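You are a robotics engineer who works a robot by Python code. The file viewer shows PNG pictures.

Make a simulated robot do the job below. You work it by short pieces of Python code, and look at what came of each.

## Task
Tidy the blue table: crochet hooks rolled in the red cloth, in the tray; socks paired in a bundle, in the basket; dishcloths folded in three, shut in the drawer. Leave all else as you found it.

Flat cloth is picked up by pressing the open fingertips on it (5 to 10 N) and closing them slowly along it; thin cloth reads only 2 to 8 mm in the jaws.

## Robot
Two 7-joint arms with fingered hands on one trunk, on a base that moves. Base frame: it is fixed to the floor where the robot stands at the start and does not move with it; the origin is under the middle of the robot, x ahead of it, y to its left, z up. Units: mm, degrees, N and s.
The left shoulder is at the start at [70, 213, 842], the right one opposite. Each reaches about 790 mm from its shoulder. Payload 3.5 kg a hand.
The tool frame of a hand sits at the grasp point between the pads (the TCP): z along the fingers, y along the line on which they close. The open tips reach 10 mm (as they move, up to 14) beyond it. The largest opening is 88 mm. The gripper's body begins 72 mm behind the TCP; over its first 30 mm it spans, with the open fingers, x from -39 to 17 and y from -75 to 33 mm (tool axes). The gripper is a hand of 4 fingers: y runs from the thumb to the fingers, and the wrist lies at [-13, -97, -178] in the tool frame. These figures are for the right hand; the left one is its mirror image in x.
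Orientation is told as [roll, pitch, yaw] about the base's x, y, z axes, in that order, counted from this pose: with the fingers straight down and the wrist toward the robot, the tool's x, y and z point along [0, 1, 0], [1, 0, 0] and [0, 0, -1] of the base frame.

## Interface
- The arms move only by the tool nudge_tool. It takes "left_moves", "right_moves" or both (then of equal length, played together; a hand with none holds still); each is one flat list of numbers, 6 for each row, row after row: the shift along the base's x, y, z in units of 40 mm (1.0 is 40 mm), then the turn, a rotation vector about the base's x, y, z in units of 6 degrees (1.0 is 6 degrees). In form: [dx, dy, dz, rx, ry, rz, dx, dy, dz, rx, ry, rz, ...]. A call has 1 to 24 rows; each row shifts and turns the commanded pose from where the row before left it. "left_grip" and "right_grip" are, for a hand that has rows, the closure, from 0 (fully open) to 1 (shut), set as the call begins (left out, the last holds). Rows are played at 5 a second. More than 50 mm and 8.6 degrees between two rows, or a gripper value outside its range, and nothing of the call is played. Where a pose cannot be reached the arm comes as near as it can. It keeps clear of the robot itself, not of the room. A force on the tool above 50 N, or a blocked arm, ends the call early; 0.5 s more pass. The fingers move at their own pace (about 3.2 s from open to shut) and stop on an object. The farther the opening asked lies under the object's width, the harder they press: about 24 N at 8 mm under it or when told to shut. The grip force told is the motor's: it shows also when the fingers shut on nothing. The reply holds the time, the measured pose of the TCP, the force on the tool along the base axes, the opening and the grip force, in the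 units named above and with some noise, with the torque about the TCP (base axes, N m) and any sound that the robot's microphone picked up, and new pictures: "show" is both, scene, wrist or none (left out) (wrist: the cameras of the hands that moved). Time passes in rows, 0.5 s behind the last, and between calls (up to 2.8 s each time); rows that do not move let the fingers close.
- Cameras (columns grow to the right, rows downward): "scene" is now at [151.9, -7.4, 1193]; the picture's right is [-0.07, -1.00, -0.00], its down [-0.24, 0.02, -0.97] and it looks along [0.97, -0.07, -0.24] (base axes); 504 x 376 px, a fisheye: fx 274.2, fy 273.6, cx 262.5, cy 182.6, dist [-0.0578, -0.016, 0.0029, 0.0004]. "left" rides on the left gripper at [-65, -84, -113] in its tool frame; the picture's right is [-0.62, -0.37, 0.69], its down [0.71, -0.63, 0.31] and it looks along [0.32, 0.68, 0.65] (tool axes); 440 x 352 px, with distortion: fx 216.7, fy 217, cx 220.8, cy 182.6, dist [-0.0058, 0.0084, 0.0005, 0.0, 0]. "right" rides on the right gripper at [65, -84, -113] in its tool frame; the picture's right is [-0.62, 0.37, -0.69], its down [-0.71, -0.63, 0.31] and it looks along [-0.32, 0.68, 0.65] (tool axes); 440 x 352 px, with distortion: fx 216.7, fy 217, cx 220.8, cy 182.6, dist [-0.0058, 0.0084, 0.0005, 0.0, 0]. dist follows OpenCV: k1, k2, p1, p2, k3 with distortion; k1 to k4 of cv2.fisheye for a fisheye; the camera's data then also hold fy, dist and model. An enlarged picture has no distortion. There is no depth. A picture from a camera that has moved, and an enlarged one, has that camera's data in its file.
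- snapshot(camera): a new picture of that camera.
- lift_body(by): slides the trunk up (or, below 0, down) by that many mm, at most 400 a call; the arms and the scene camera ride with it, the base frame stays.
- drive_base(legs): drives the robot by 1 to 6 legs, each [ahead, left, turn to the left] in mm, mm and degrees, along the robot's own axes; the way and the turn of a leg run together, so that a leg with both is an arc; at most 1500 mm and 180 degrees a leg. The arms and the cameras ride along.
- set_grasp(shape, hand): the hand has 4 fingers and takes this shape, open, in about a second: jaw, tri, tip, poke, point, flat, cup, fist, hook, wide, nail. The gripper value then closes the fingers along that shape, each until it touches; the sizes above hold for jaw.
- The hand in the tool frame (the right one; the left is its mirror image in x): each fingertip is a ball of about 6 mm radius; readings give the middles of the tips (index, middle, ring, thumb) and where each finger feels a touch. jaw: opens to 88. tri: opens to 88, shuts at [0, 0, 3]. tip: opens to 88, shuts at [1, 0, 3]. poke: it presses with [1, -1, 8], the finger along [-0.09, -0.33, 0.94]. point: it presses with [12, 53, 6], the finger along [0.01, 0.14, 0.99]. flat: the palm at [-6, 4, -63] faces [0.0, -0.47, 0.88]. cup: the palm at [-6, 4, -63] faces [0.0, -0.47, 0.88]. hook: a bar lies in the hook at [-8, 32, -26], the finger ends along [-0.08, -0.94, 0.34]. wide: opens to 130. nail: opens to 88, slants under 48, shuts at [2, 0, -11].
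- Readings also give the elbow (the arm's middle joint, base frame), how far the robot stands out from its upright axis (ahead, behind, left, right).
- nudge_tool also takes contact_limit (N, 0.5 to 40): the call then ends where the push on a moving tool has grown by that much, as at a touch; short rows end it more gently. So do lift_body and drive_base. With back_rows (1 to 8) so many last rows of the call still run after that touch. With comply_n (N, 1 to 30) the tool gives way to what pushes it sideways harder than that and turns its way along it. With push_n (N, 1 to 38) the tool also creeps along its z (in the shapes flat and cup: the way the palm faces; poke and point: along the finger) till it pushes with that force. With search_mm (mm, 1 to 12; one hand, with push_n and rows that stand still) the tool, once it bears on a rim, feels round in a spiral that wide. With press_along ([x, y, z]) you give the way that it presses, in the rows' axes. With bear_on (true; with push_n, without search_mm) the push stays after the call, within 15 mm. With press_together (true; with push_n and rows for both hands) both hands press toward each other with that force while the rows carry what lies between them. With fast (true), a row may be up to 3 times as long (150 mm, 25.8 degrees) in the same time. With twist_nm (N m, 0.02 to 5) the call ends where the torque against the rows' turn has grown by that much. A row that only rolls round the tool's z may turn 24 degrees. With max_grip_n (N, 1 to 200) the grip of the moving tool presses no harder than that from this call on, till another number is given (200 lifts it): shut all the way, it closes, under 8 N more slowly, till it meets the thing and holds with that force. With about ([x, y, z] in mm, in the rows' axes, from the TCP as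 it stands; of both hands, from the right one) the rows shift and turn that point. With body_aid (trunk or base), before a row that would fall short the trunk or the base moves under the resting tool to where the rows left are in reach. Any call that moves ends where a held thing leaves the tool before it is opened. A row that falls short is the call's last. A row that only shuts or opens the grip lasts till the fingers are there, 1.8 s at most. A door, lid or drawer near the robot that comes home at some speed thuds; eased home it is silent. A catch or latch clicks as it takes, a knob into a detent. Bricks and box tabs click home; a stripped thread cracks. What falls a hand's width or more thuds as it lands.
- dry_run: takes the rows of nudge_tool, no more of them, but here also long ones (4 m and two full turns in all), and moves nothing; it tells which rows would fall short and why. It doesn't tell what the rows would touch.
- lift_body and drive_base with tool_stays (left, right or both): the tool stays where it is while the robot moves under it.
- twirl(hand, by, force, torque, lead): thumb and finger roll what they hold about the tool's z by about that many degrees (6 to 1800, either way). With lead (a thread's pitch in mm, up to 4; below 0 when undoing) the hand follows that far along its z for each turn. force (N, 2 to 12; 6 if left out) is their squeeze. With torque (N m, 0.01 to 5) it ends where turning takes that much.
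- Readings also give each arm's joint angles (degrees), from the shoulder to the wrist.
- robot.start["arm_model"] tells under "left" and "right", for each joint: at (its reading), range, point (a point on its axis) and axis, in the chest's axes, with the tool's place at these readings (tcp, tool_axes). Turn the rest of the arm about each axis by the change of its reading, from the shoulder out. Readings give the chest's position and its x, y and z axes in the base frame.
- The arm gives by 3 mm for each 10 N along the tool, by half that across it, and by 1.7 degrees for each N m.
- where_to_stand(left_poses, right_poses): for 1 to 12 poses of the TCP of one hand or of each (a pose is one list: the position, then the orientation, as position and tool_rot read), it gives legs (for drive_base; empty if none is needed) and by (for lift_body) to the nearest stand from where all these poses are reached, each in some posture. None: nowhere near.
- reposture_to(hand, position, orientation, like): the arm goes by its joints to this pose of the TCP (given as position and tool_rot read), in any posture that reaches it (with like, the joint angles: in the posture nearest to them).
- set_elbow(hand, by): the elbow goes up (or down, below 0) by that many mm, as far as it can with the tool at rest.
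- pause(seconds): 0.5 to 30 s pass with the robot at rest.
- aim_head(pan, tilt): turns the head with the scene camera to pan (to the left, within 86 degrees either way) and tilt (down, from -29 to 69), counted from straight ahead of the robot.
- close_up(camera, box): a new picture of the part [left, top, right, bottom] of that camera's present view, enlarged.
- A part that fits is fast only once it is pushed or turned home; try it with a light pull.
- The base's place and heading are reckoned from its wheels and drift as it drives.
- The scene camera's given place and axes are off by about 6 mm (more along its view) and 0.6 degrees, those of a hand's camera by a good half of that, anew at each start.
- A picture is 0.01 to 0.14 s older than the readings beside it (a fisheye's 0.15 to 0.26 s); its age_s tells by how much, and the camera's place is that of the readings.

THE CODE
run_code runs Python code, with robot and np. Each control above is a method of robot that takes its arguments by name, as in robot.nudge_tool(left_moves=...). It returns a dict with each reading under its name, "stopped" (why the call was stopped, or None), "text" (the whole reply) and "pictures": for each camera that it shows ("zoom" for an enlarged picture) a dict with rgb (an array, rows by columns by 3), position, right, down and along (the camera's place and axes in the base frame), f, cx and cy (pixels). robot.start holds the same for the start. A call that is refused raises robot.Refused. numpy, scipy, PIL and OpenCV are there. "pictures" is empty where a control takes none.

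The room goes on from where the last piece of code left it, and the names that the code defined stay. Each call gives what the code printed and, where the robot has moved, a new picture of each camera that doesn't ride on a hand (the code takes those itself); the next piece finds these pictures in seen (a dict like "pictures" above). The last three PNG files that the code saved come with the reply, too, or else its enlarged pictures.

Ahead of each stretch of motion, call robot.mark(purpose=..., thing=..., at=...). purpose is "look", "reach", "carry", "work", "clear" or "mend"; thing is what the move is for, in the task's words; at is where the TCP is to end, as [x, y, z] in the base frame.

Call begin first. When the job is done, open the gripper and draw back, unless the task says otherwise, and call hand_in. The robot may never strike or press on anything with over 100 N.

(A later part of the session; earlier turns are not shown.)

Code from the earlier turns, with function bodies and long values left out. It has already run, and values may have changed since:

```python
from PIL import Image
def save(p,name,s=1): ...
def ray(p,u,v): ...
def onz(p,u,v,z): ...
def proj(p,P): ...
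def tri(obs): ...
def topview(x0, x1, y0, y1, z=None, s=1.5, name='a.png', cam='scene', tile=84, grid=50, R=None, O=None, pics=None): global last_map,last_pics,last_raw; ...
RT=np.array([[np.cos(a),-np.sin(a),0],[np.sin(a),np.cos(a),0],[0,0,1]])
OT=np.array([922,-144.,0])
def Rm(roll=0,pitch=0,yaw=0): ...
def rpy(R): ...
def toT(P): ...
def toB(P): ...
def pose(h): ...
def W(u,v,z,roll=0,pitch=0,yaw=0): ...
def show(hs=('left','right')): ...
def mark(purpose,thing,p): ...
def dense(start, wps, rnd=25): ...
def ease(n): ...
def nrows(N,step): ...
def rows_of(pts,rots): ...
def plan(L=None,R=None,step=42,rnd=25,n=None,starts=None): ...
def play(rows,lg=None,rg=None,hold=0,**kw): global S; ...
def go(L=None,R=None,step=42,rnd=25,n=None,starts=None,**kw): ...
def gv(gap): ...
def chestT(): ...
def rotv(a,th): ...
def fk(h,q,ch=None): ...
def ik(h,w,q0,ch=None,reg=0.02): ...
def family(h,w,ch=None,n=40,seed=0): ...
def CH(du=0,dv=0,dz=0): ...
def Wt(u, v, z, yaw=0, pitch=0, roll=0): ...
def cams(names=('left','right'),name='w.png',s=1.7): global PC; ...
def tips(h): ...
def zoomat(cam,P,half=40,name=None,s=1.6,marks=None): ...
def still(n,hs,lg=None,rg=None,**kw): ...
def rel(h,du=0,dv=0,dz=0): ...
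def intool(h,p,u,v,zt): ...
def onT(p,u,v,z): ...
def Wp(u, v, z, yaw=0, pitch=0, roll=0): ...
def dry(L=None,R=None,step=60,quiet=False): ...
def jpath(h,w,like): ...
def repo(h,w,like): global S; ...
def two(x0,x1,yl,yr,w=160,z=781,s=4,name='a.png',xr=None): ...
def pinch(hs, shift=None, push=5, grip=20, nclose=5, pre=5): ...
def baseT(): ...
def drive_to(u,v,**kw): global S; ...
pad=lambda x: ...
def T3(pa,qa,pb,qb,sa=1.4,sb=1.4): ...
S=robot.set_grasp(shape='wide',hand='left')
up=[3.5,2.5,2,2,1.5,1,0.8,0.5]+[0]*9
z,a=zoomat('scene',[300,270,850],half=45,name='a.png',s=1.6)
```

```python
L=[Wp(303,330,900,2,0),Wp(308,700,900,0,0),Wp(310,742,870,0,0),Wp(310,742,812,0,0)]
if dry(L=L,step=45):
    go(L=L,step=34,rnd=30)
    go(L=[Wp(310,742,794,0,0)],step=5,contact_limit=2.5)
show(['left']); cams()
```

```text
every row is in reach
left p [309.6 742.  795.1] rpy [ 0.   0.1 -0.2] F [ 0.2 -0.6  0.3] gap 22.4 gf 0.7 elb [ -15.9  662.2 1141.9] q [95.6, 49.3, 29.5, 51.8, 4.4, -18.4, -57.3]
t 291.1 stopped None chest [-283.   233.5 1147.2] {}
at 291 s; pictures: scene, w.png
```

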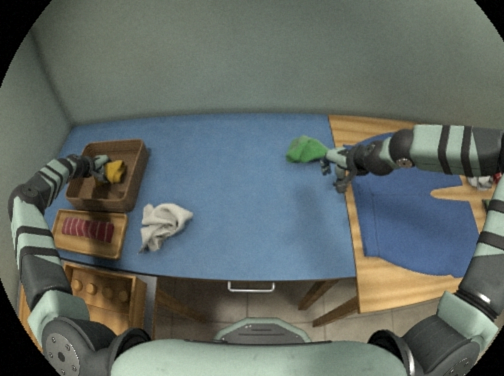

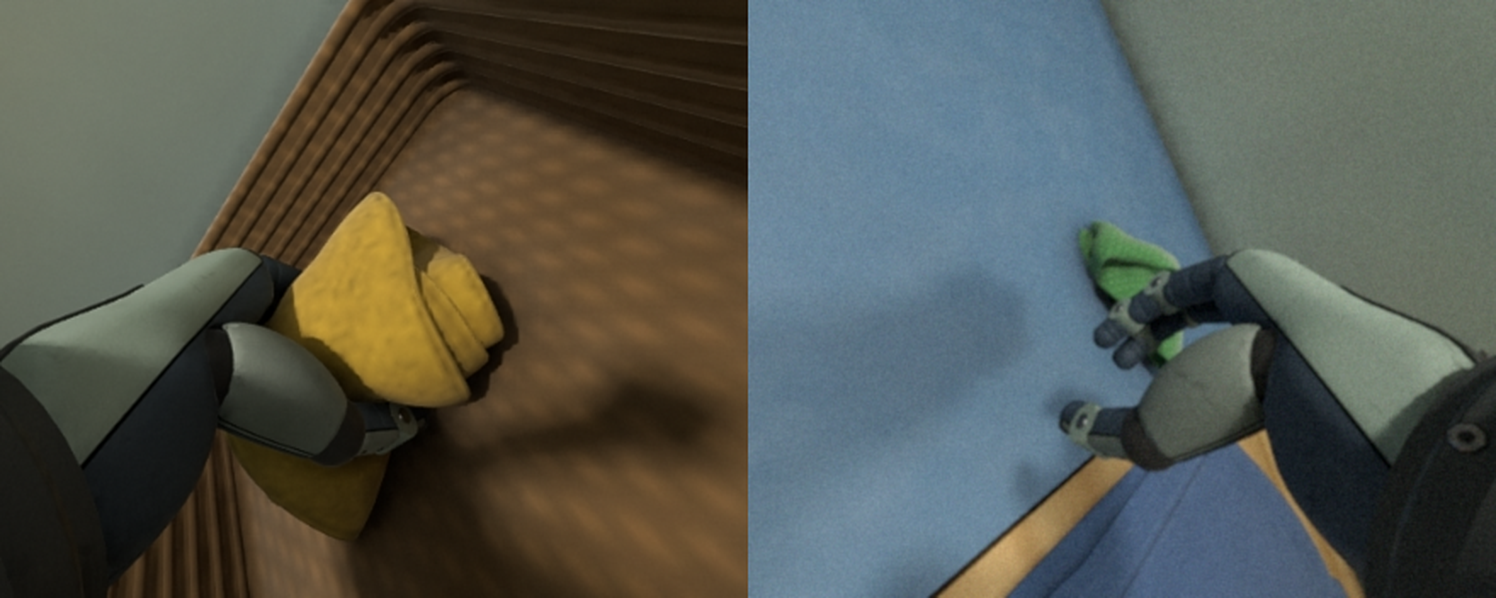

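```python
mark('clear','bundle of socks',[290,700,920])
still(13,['left'],lg=0.12)
go(L=[Wp(310,742,885,0,0),Wp(285,700,925,-15,0)],step=24,rnd=15)
show(['left']); cams()
z,a=zoomat('scene',[300,742,800],half=36,name='a.png',s=1.6)
z,a=zoomat('scene',[140,510,800],half=36,s=1.3)
z,b=zoomat('scene',[420,90,800],half=30,s=1.3)
Image.fromarray(np.hstack([a,b])).save('b.png')
```

```text
left p [284.8 700.1 925.1] rpy [  0.2  -0.1 -15. ] F [ 0.2 -0.6 -0.5] gap 114.8 gf 0.0 elb [ -67.9  686.7 1234.1] q [128.2, 55.9, 21.1, 73.8, 19.0, -24.0, -73.4]
t 296.6 stopped None chest [-283.2  233.5 1147.4] {}
at 297 s; pictures: scene, w.png, a.png, b.png
```

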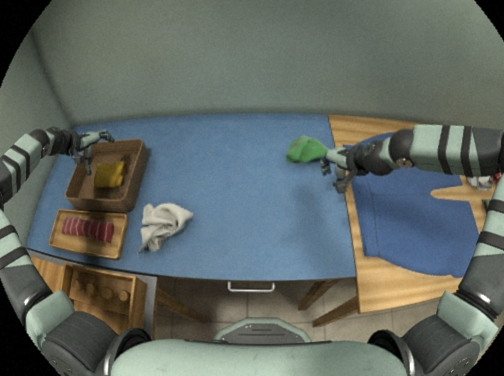

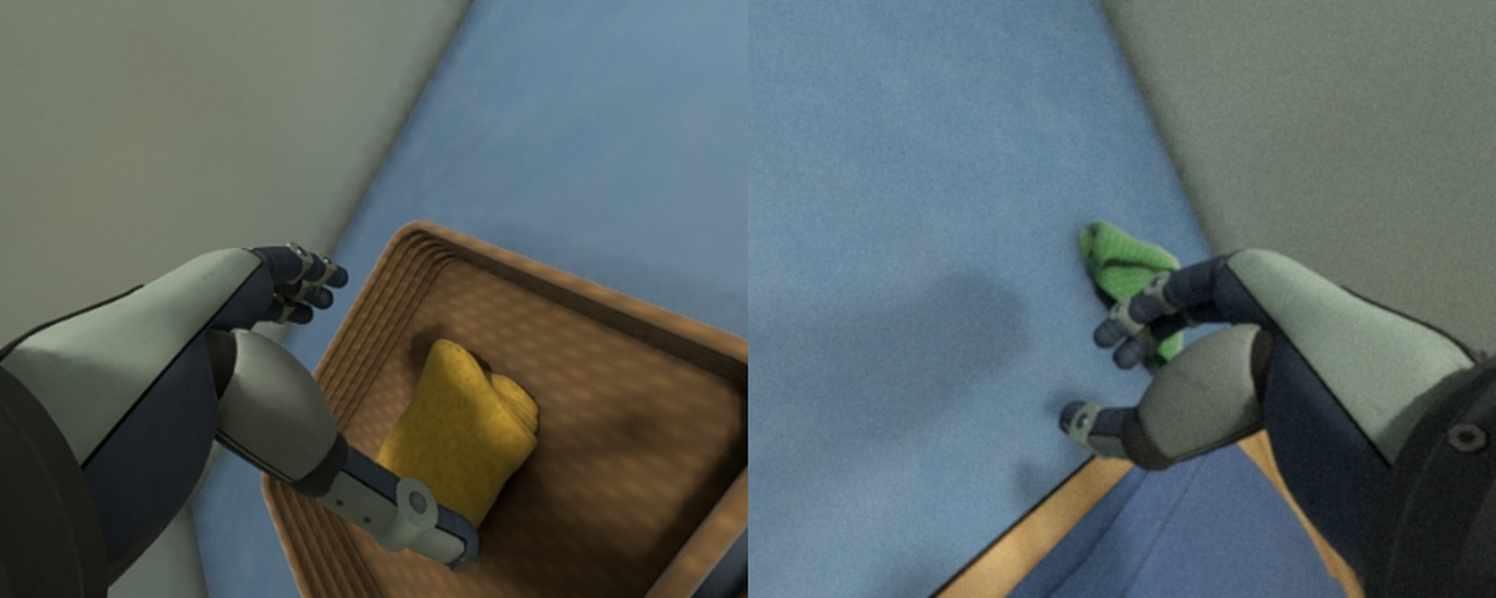

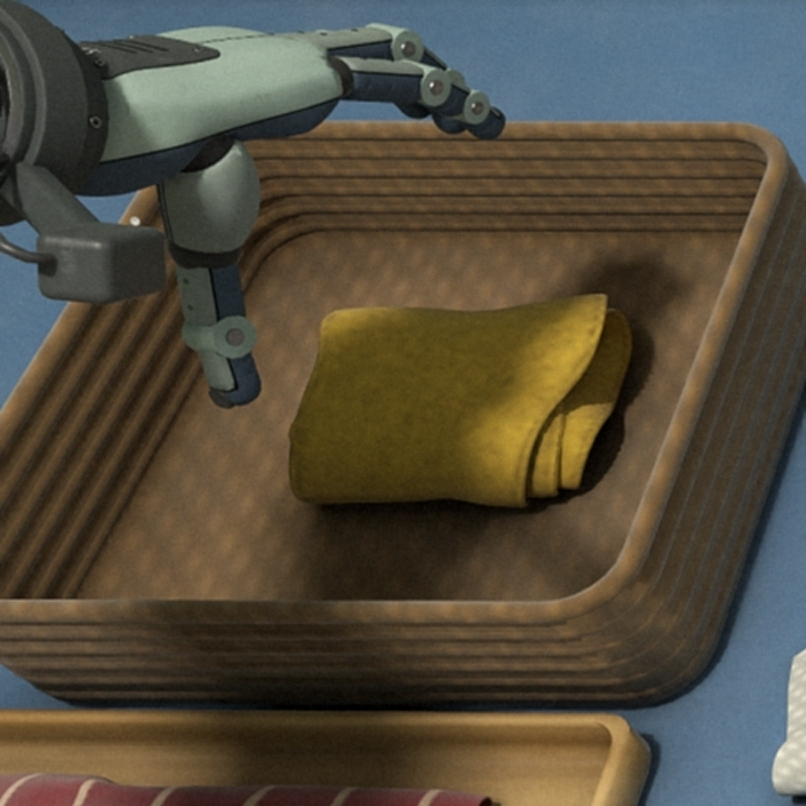

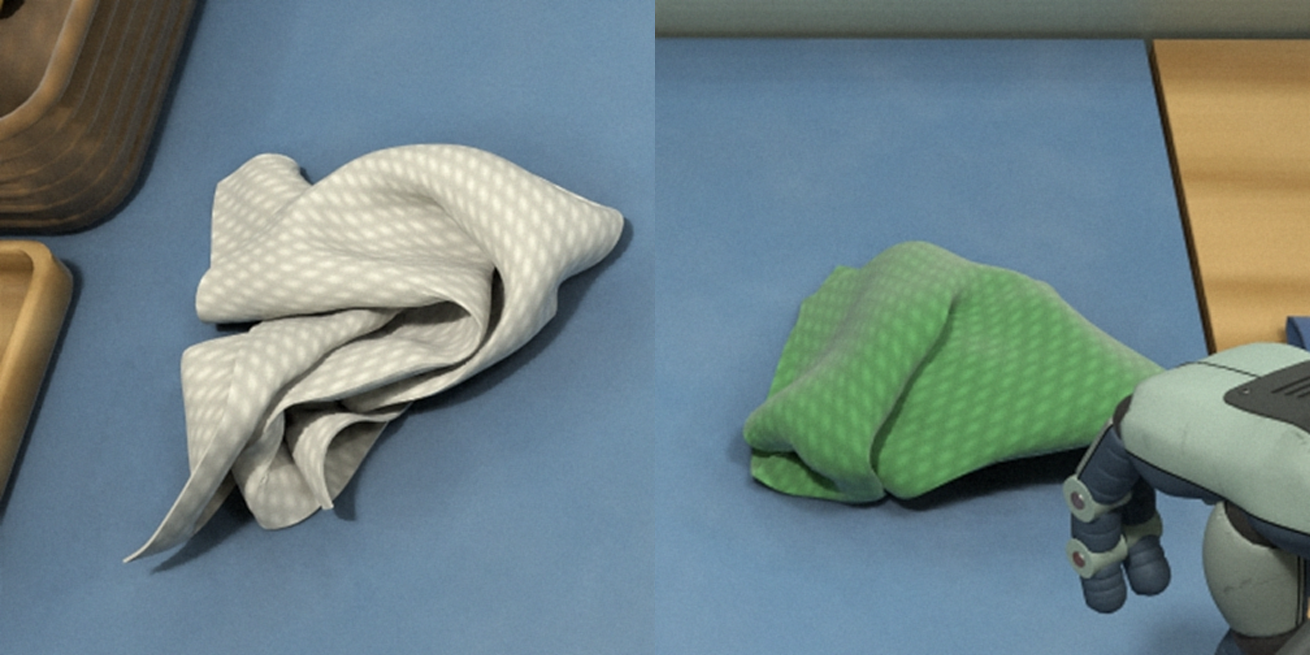

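```python
zw0,a=zoomat('scene',[90,555,800],half=22,s=1.4,name='a.png')
mark('reach','corner of the white dishcloth',[68,568,795])
S=robot.set_grasp(shape='tri',hand='left')
L=[Wp(200,640,925,-55,0),Wp(72,566,865,-95,0)]
if dry(L=L+[Wp(70,566,795,-100,0)],step=45):
    go(L=L,step=38,rnd=25,lg=gv(34))
show(['left']); cams()
zw1,b=zoomat('left',[90,555,800],half=80,s=1.8,name='b.png')
```

```text
every row is in reach
left p [ 72.1 565.9 866.1] rpy [  0.   -0.1 -95.2] F [ 0.  -0.8 -0.4] gap 34.8 gf 0.0 elb [-100.4  690.9 1265.9] q [144.3, 55.4, -3.6, 108.5, 15.7, -44.2, -137.8]
t 301.0 stopped None chest [-283.4  233.4 1147.8] {}
at 301 s; pictures: scene, a.png, w.png, b.png
```

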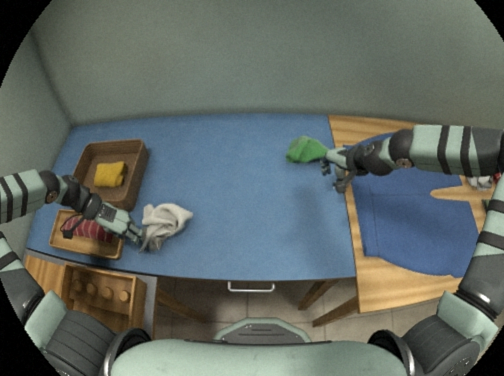

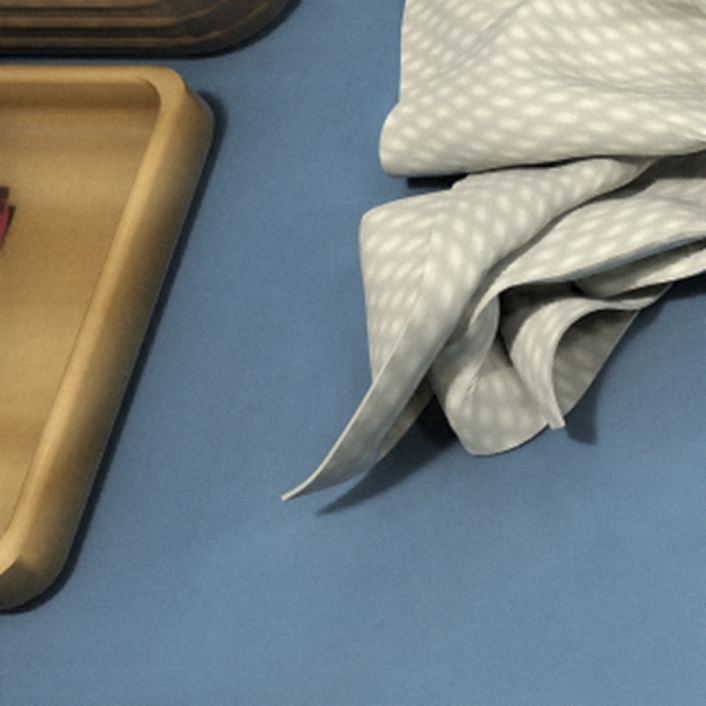

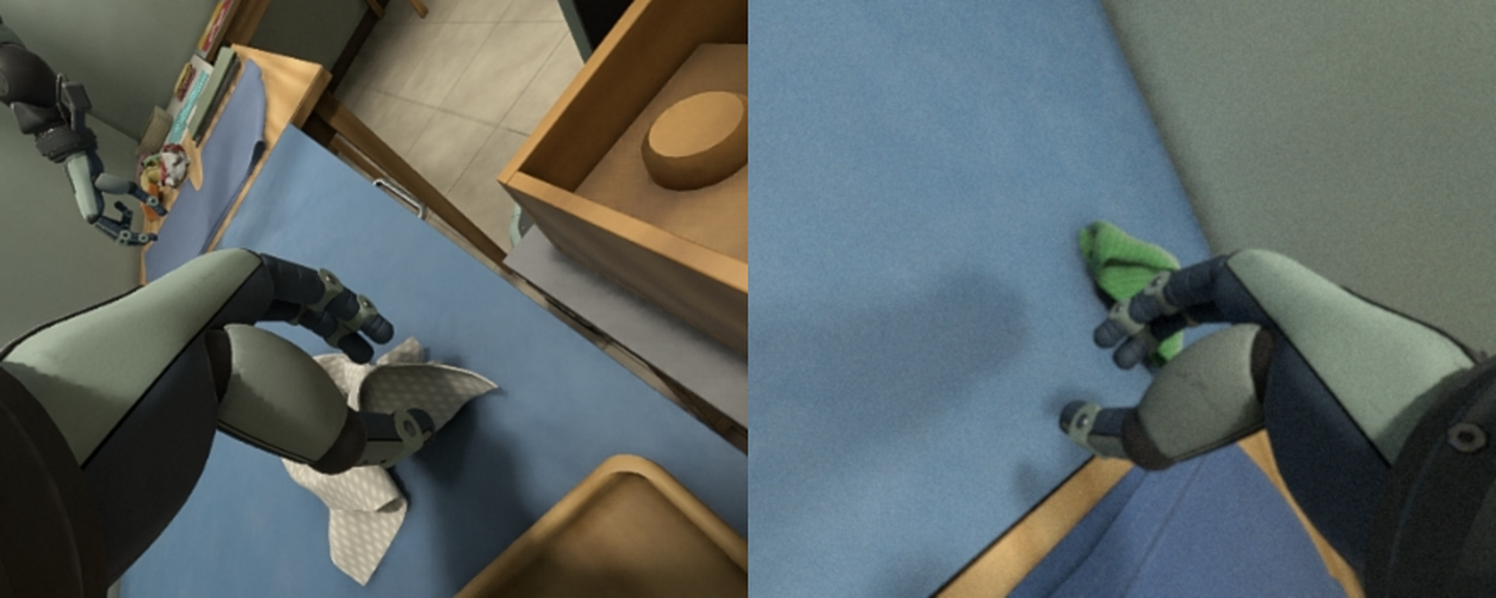

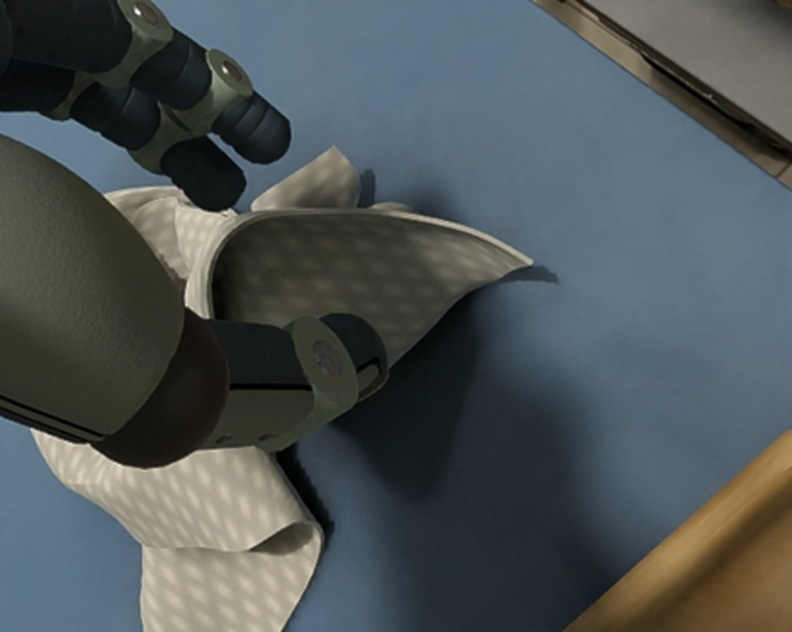

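```python
zl,a=zoomat('scene',pose('left')[0],half=20,s=1.4,marks=tips('left'))
zr,b=zoomat('scene',pose('right')[0],half=20,s=1.4,marks=tips('right'))
Image.fromarray(np.hstack([a,b])).save('a.png')
print('tip',T3(zw0,(283,498),zw1,(533,264),1.4,1.8))
print('corner2',T3(zw0,(557,428),zw1,(333,146),1.4,1.8))
```

```text
tip (array([ 54., 569., 796.]), [array([ 2.4, -9.8]), array([ 6.8, -4.8])])
corner2 (array([ 72., 506., 800.]), [array([  1.3, -11.3]), array([ 6. , -4.7])])
at 301 s; pictures: a.png
```

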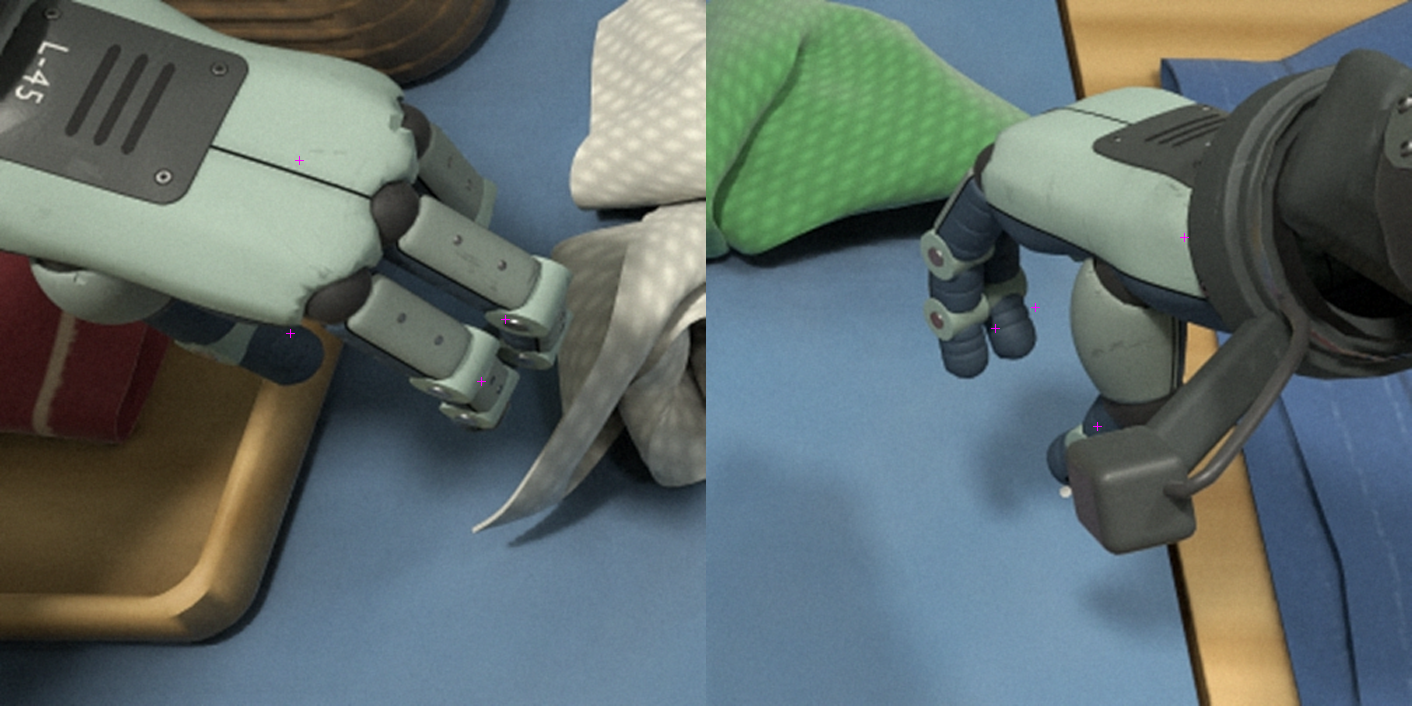

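```python
def cs(p):
    q=dict(p); q['position']=np.array(p['position'])+RT@np.array([6,-3,0.]); return q
print('tip',T3(cs(zw0),(283,498),zw1,(533,264),1.4,1.8))
print('corner2',T3(cs(zw0),(557,428),zw1,(333,146),1.4,1.8))
# upper edge of the flap: candidates along the edge
for q in [(345,435),(372,385)]:
    for w in [(470,228),(420,212),(350,208),(290,210),(240,222)]:
        print(q,w,T3(cs(zw0),q,zw1,w,1.4,1.8))
print('low edge',onT(cs(zw0),372/1.4,465/1.4,783),onT(zw1,470/1.8,292/1.8,783),onT(zw1,390/1.8,365/1.8,783))
```

```text
tip (array([ 58., 567., 794.]), [array([ 0.1, -0.7]), array([ 0.6, -0.4])])
corner2 (array([ 76., 503., 798.]), [array([ 0.3, -2.8]), array([ 1.5, -1.2])])
(345, 435) (470, 228) (array([ 66., 553., 801.]), [array([-3.1, 13.6]), array([-8.7,  6.1])])
(345, 435) (420, 212) (array([ 66., 548., 812.]), [array([-0.6,  3.1]), array([-1.9,  1.4])])
(345, 435) (350, 208) (array([ 68., 542., 824.]), [array([  1.5, -15.5]), array([ 9.5, -7.7])])
(345, 435) (290, 210) (array([ 70., 539., 835.]), [array([  1.1, -32.3]), array([ 19.6, -16.9])])
(345, 435) (240, 222) (array([ 73., 537., 843.]), [array([ -1.4, -48.1]), array([ 29.1, -26.3])])
(372, 385) (470, 228) (array([ 73., 550., 800.]), [array([-7.4, 31.7]), array([-20.5,  13.9])])
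(372, 385) (420, 212) (array([ 73., 545., 810.]), [array([-4. , 21.2]), array([-13.3,   9.6])])
(372, 385) (350, 208) (array([ 75., 539., 822.]), [array([-0.3,  2.4]), array([-1.4,  1.1])])
(372, 385) (290, 210) (array([ 77., 536., 832.]), [array([  0.6, -14.8]), array([ 9. , -7.5])])
(372, 385) (240, 222) (array([ 80., 534., 840.]), [array([ -0.7, -31. ]), array([ 18.7, -16.3])])
low edge [ 69.8 553.3 783. ] [ 77.7 555.2 783. ] [107.4 552.7 783. ]
at 301 s; pictures: none, as the robot has not moved
```

```python
go(L=[Wp(56,552,825,-102,0),Wp(60,552,804,-104,0),Wp(67,552,801,-104,0)],step=12,rnd=6,lg=gv(38))
cams(('left',),'a.png')
still(7,['left'],lg=1,max_grip_n=20)
show(['left']); cams()
z,b=zoomat('left',[70,552,800],half=70,s=1.8,name='b.png')
```

```text
left p [ 67.4 552.1 800.3] rpy [   0.     0.1 -103.9] F [-0.1 -0.9 -0.2] gap 0.0 gf 20.3 elb [ -49.7  675.8 1230.9] q [124.8, 50.9, 3.4, 103.3, 8.9, -41.4, -144.1]
t 306.9 stopped None chest [-283.2  233.2 1147.8] {}
at 307 s; pictures: scene, a.png, w.png, b.png
```

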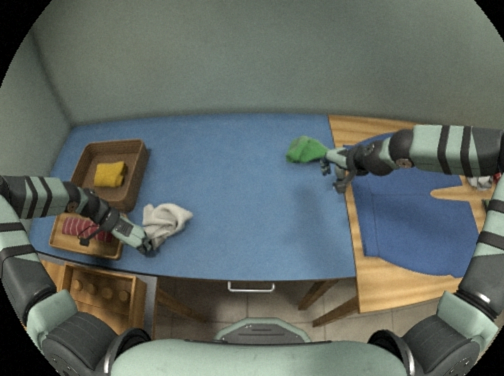

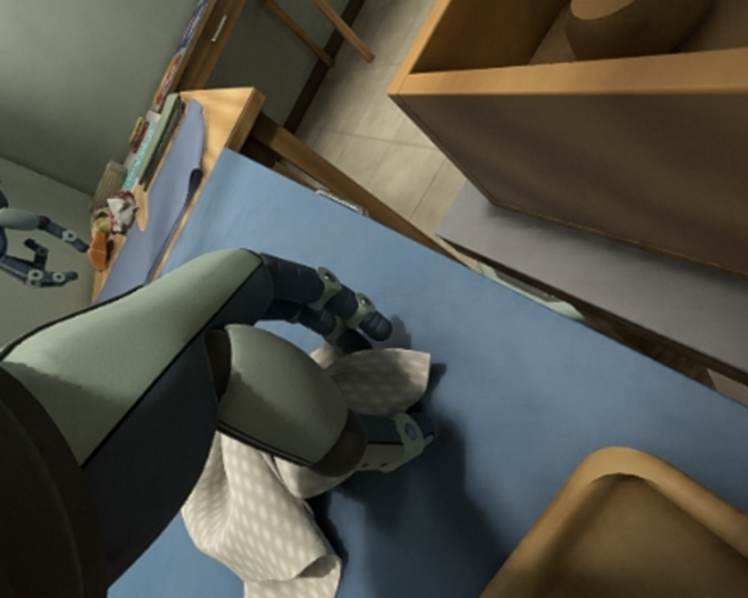

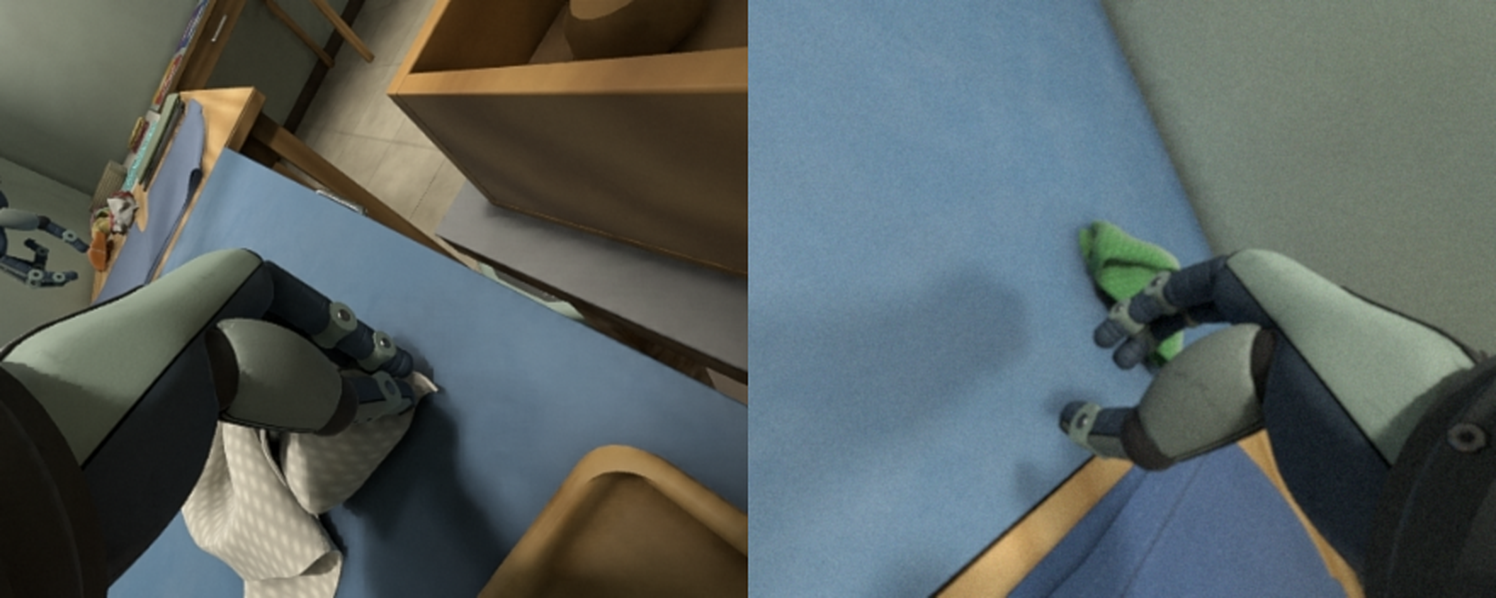

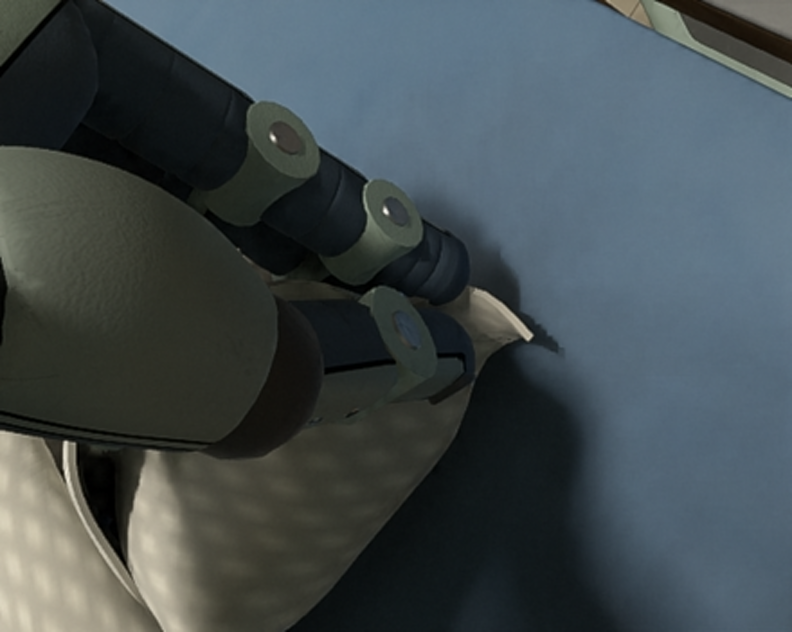

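```python
mark('work','spread the white dishcloth',[230,330,1200])
L=[Wp(85,540,900,-98,0),Wp(140,490,1080,-75,0),Wp(230,340,1200,-45,0)]
if dry(L=L,step=45):
    go(L=L,step=32,rnd=40,hold=4)
show(['left']); cams()
z,a=zoomat('scene',[230,340,1050],half=85,name='b.png',s=1.9)
```

```text
every row is in reach
left p [ 230.4  340.3 1200.3] rpy [ -0.1   0.1 -45. ] F [ 0.1 -0.9 -0.6] gap 0.0 gf 19.9 elb [ -87.7  552.9 1391.2] q [156.0, 24.7, 41.7, 90.3, 29.0, -43.0, -49.6]
t 312.1 stopped None chest [-283.2  232.5 1147.4] {}
at 313 s; pictures: scene, w.png, b.png
```

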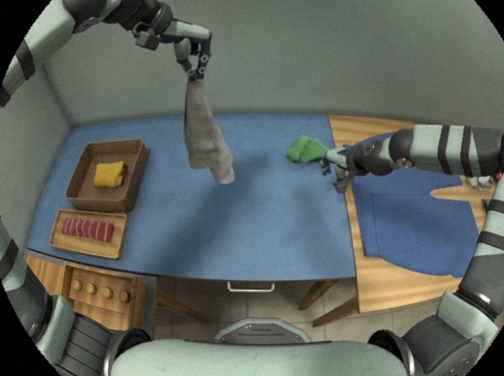

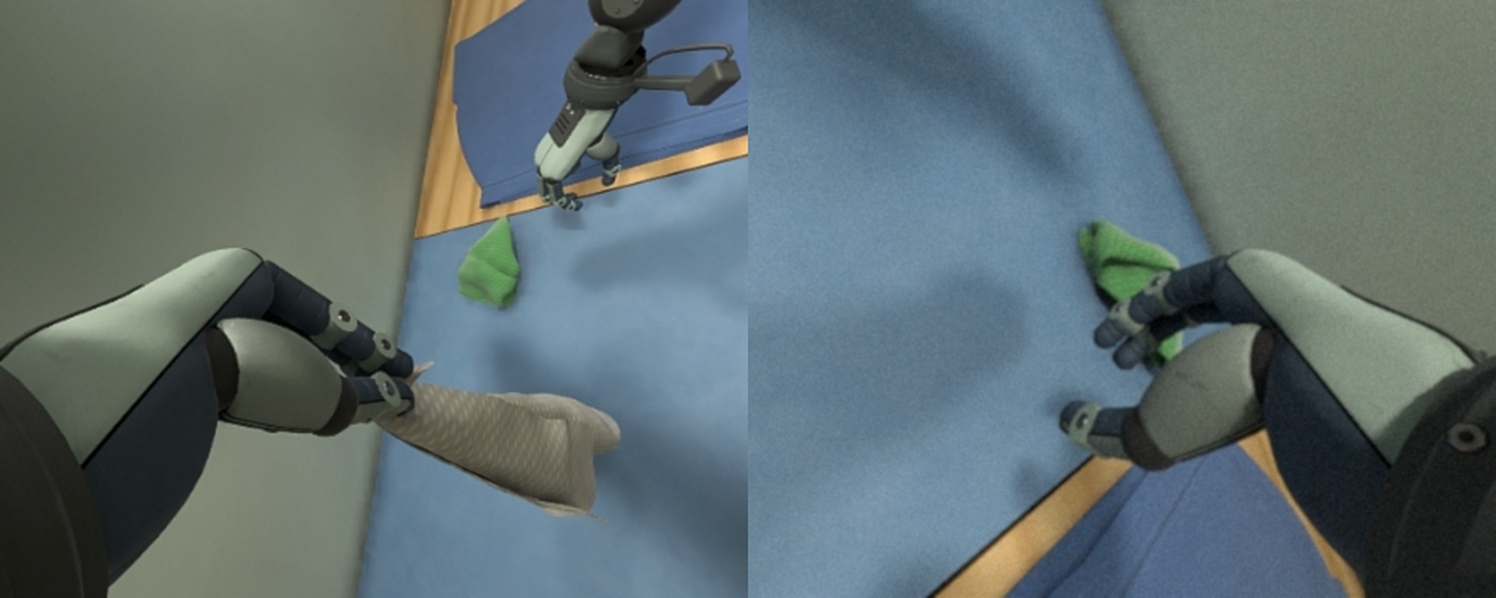

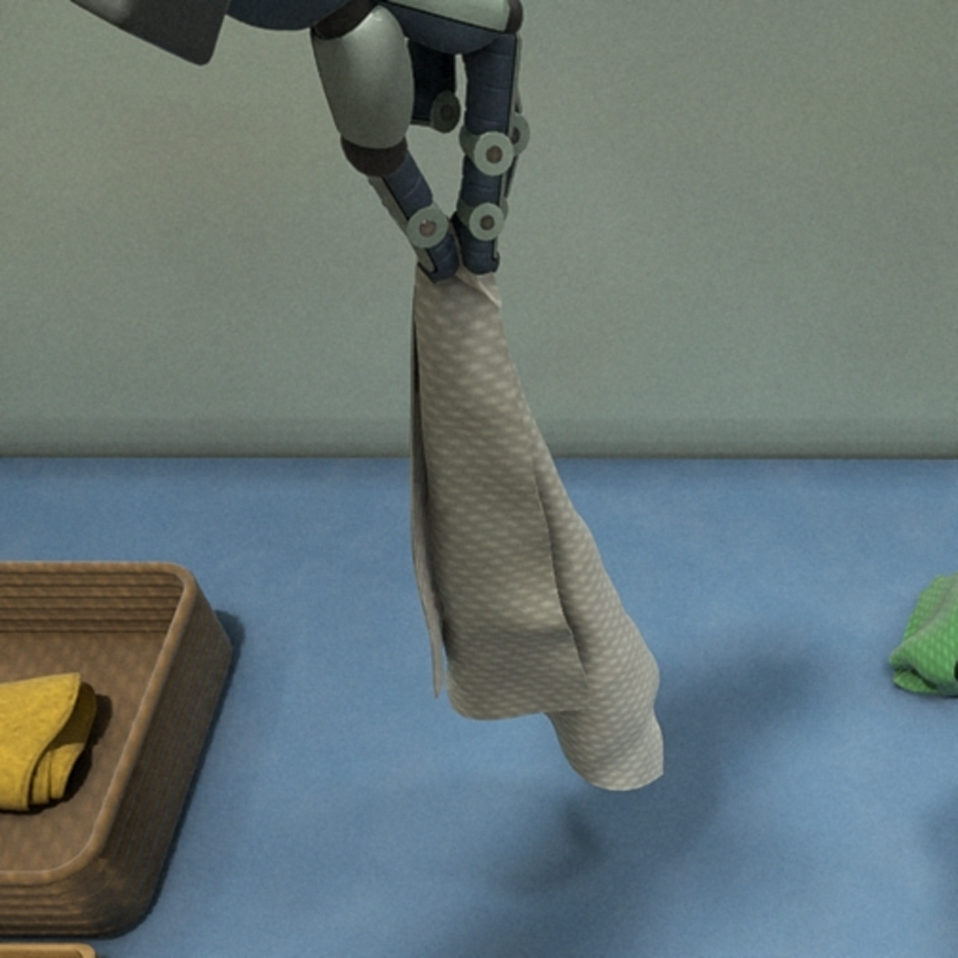

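```python
za,a=zoomat('scene',[230,345,950],half=36,s=1.5)
zb,b=zoomat('left',[225,355,980],half=70,s=1.6)
def side(*ims,name='a.png'):
    h=max(x.shape[0] for x in ims); print([x.shape for x in ims])
    Image.fromarray(np.hstack([np.pad(x,((0,h-x.shape[0]),(0,0),(0,0))) for x in ims])).save(name)
side(a,b)
```

```text
[(756, 756, 3), (562, 704, 3)]
at 316 s; pictures: a.png
```

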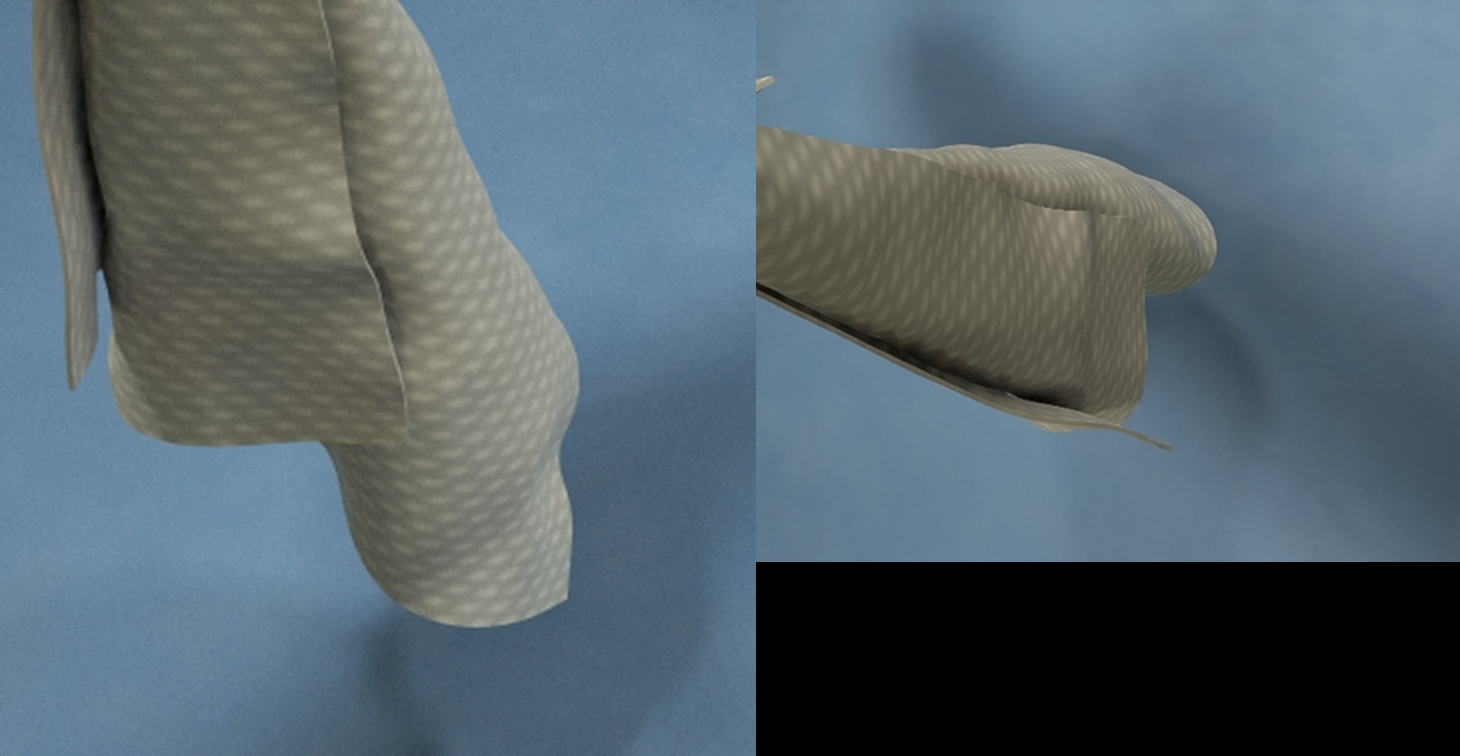

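```python
P0=pose('left')[0]
for nm,qa,qb in [('left corner',(73,389),(1171-756,450)),('front corner',(410,441),(1140-756,218)),('front edge',(372,268),(1090-756,210)),('bottom',(480,627),(1215-756,255))]:
    P,e=T3(cs(za),qa,zb,qb,1.5,1.6); print(nm,P,e,np.linalg.norm(P-P0))
```

```text
left corner [204. 400. 991.] [array([ 4. , -1.3]), array([1.2, 3. ])] 219.2382510255176
front corner [223. 334. 951.] [array([10. , -5.7]), array([3.9, 6.5])] 249.48992165353087
front edge [ 222.  336. 1009.] [array([ 5.1, -3. ]), array([2. , 3.4])] 191.533157170342
bottom [220. 334. 874.] [array([-8.3,  3.7]), array([-2.6, -5.3])] 326.5269322278576
at 316 s; pictures: none, as the robot has not moved
```

```python
R=[Wt(215,130,930,0,0,45),Wt(205,200,955,0,0,80)]
mark('reach','second corner of the white dishcloth',[222,325,958])
if dry(R=R+[Wt(215,325,958,0,0,80)],step=45):
    go(R=R,step=40,rg=gv(34))
show(); cams()
zc,c=zoomat('right',[225,345,980],half=100,s=2,name='b.png')
```

```text
every row is in reach
left p [ 230.5  340.3 1200.3] rpy [ -0.1   0.1 -45. ] F [-0.2 -0.9 -0.4] gap 0.0 gf 19.8 elb [ -87.9  551.8 1389. ] q [156.1, 24.5, 41.7, 90.0, 29.1, -43.4, -49.6]
right p [205.3 201.3 955.1] rpy [80.1  0.2  0.1] F [ 0.4 -0.2  0.5] gap 35.2 gf 0.1 elb [  -6.8 -189.4 1129. ] q [91.0, 49.7, 46.2, 114.4, -34.6, 8.3, -20.9]
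t 320.1 stopped None chest [-283.5  232.3 1145. ] {}
at 320 s; pictures: scene, w.png, b.png
```

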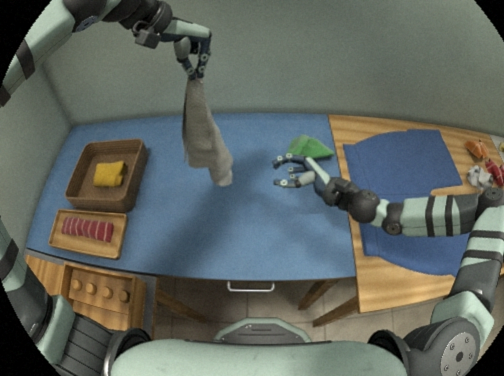

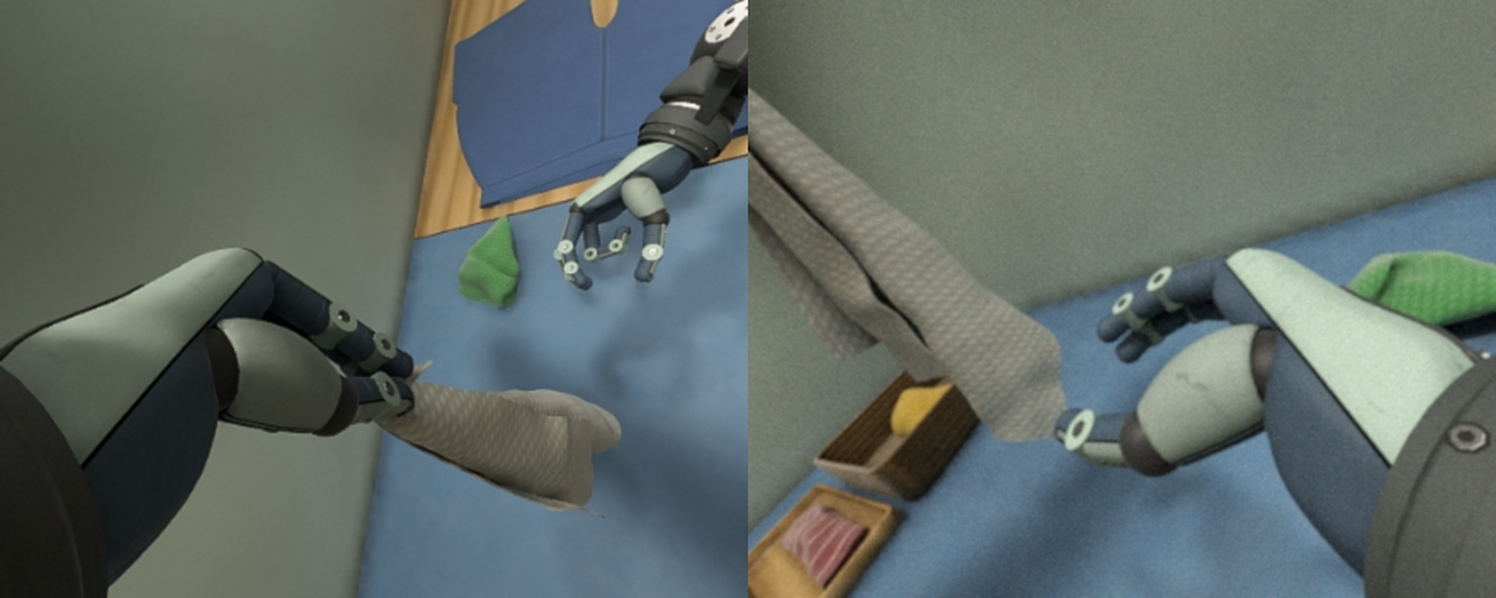

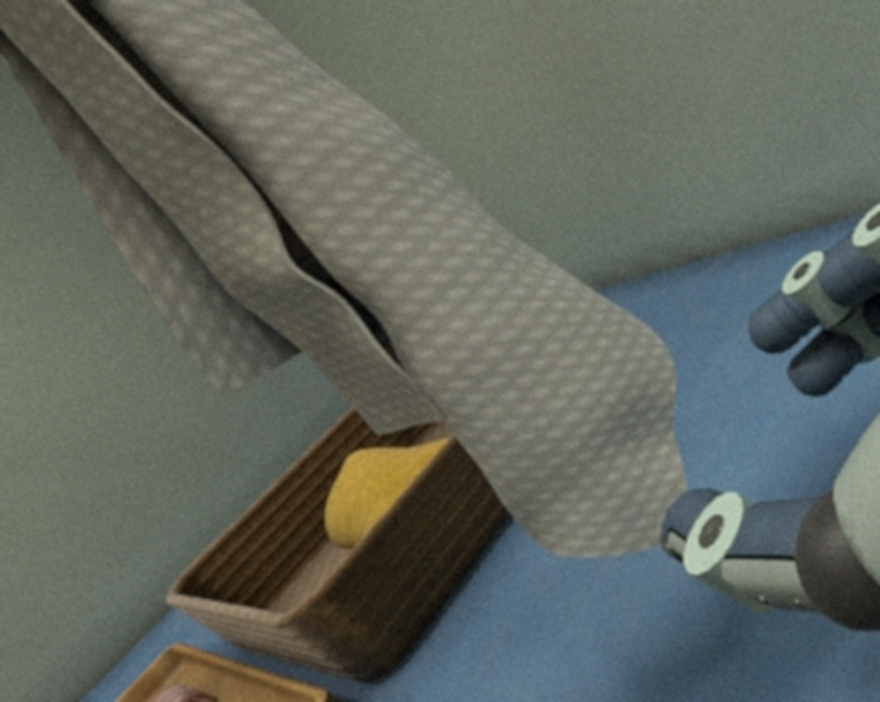

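```python
za,a=zoomat('scene',[225,345,960],half=30,s=1.5)
zc,c=zoomat('right',[222,340,965],half=55,s=1.7)
side(a,c)
```

```text
[(756, 756, 3), (597, 748, 3)]
at 320 s; pictures: a.png
```

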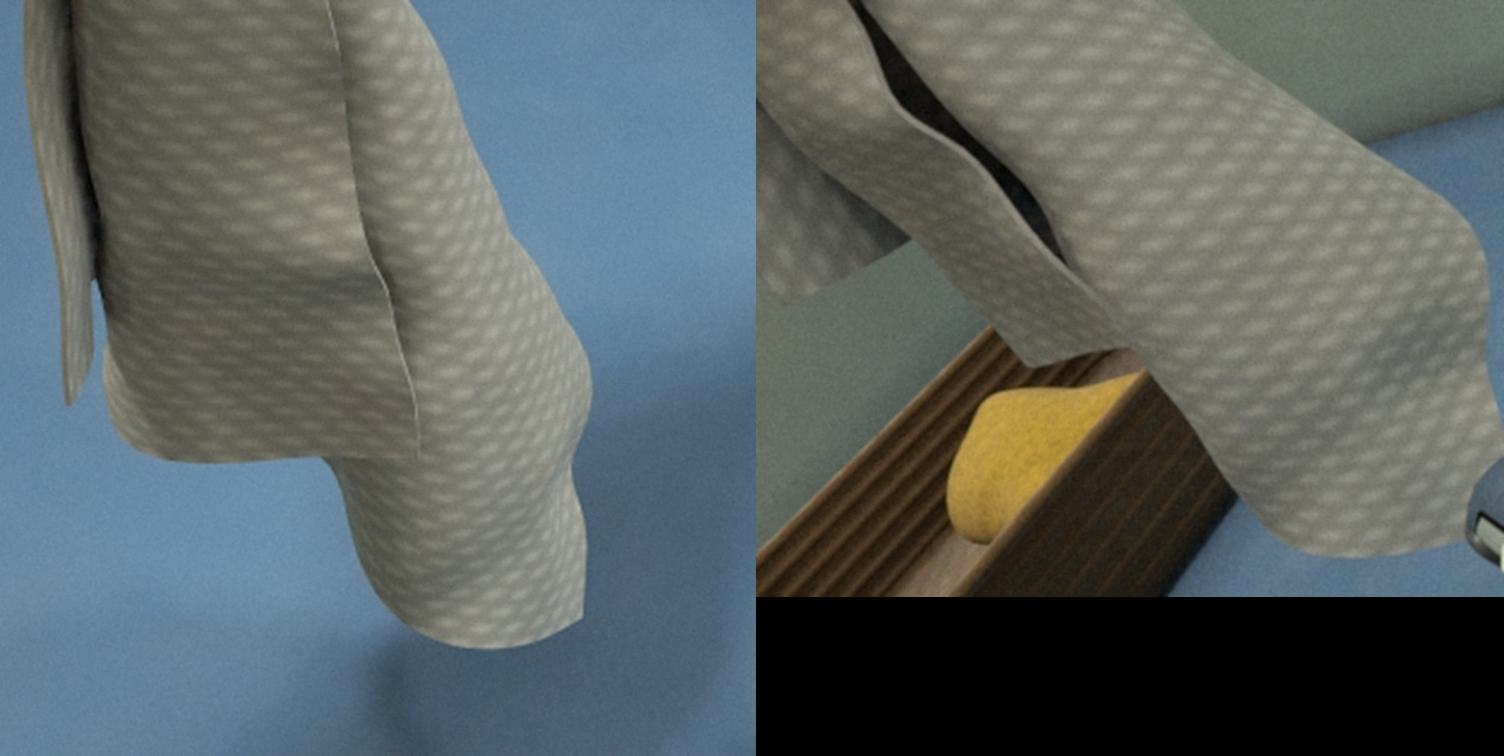

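```python
for nm,qa,qc in [('front corner',(419,457),(1132-756,345)),('kink',(382,280),(897-756,102)),('edge2',(411,385),(1040-756,240)),('left corner',(69,405),(783-756,303)),('flap bottom left',(200,463),(1030-756,367))]:
    P,e=T3(cs(za),qa,zc,qc,1.5,1.7); print(nm,P,e,round(np.linalg.norm(P-P0)))
```

```text
front corner [214. 335. 960.] [array([0.1, 0.1]), array([ 0.1, -0.1])] 241
kink [ 213.  333. 1021.] [array([ 2.2, -7.7]), array([-1.9,  7.6])] 180
edge2 [213. 332. 987.] [array([ 1.1, -5.3]), array([-1.1,  5.1])] 214
left corner [ 195.  396. 1000.] [array([ 0.1, -0.1]), array([0.1, 0. ])] 211
flap bottom left [213. 381. 958.] [array([ 0.1, -0.1]), array([0. , 0.1])] 246
at 320 s; pictures: none, as the robot has not moved
```

```python
mark('work','turn the free corner of the white dishcloth to the right hand',[255,350,1200])
L=[Wp(255,350,1200,42,0)];R=[Wt(195,215,995,0,0,80)]
if dry(L=L,R=R,step=45):
    go(L=L,R=R,step=34,hold=4)
show(); cams()
za,a=zoomat('scene',[215,320,1000],half=40,s=1.5)
zc,c=zoomat('right',[205,315,1000],half=70,s=1.7)
side(a,c)
```

```text
every row is in reach
left p [ 254.9  349.9 1200.1] rpy [ 0.1  0.  41.9] F [ 0.  -0.9 -0.3] gap 0.0 gf 20.2 elb [ -68.9  384.1 1396.1] q [153.6, -9.1, 35.9, 71.6, 71.7, -42.5, 8.6]
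right p [194.9 214.4 995. ] rpy [79.9  0.  -0.3] F [-0.1 -0.6  0.2] gap 35.2 gf 0.1 elb [  -9. -193. 1152.] q [96.9, 50.7, 47.1, 121.2, -30.4, 14.0, -19.3]
t 324.9 stopped None chest [-283.3  231.4 1147.3] {}
[(756, 756, 3), (597, 748, 3)]
at 326 s; pictures: scene, w.png, a.png
```

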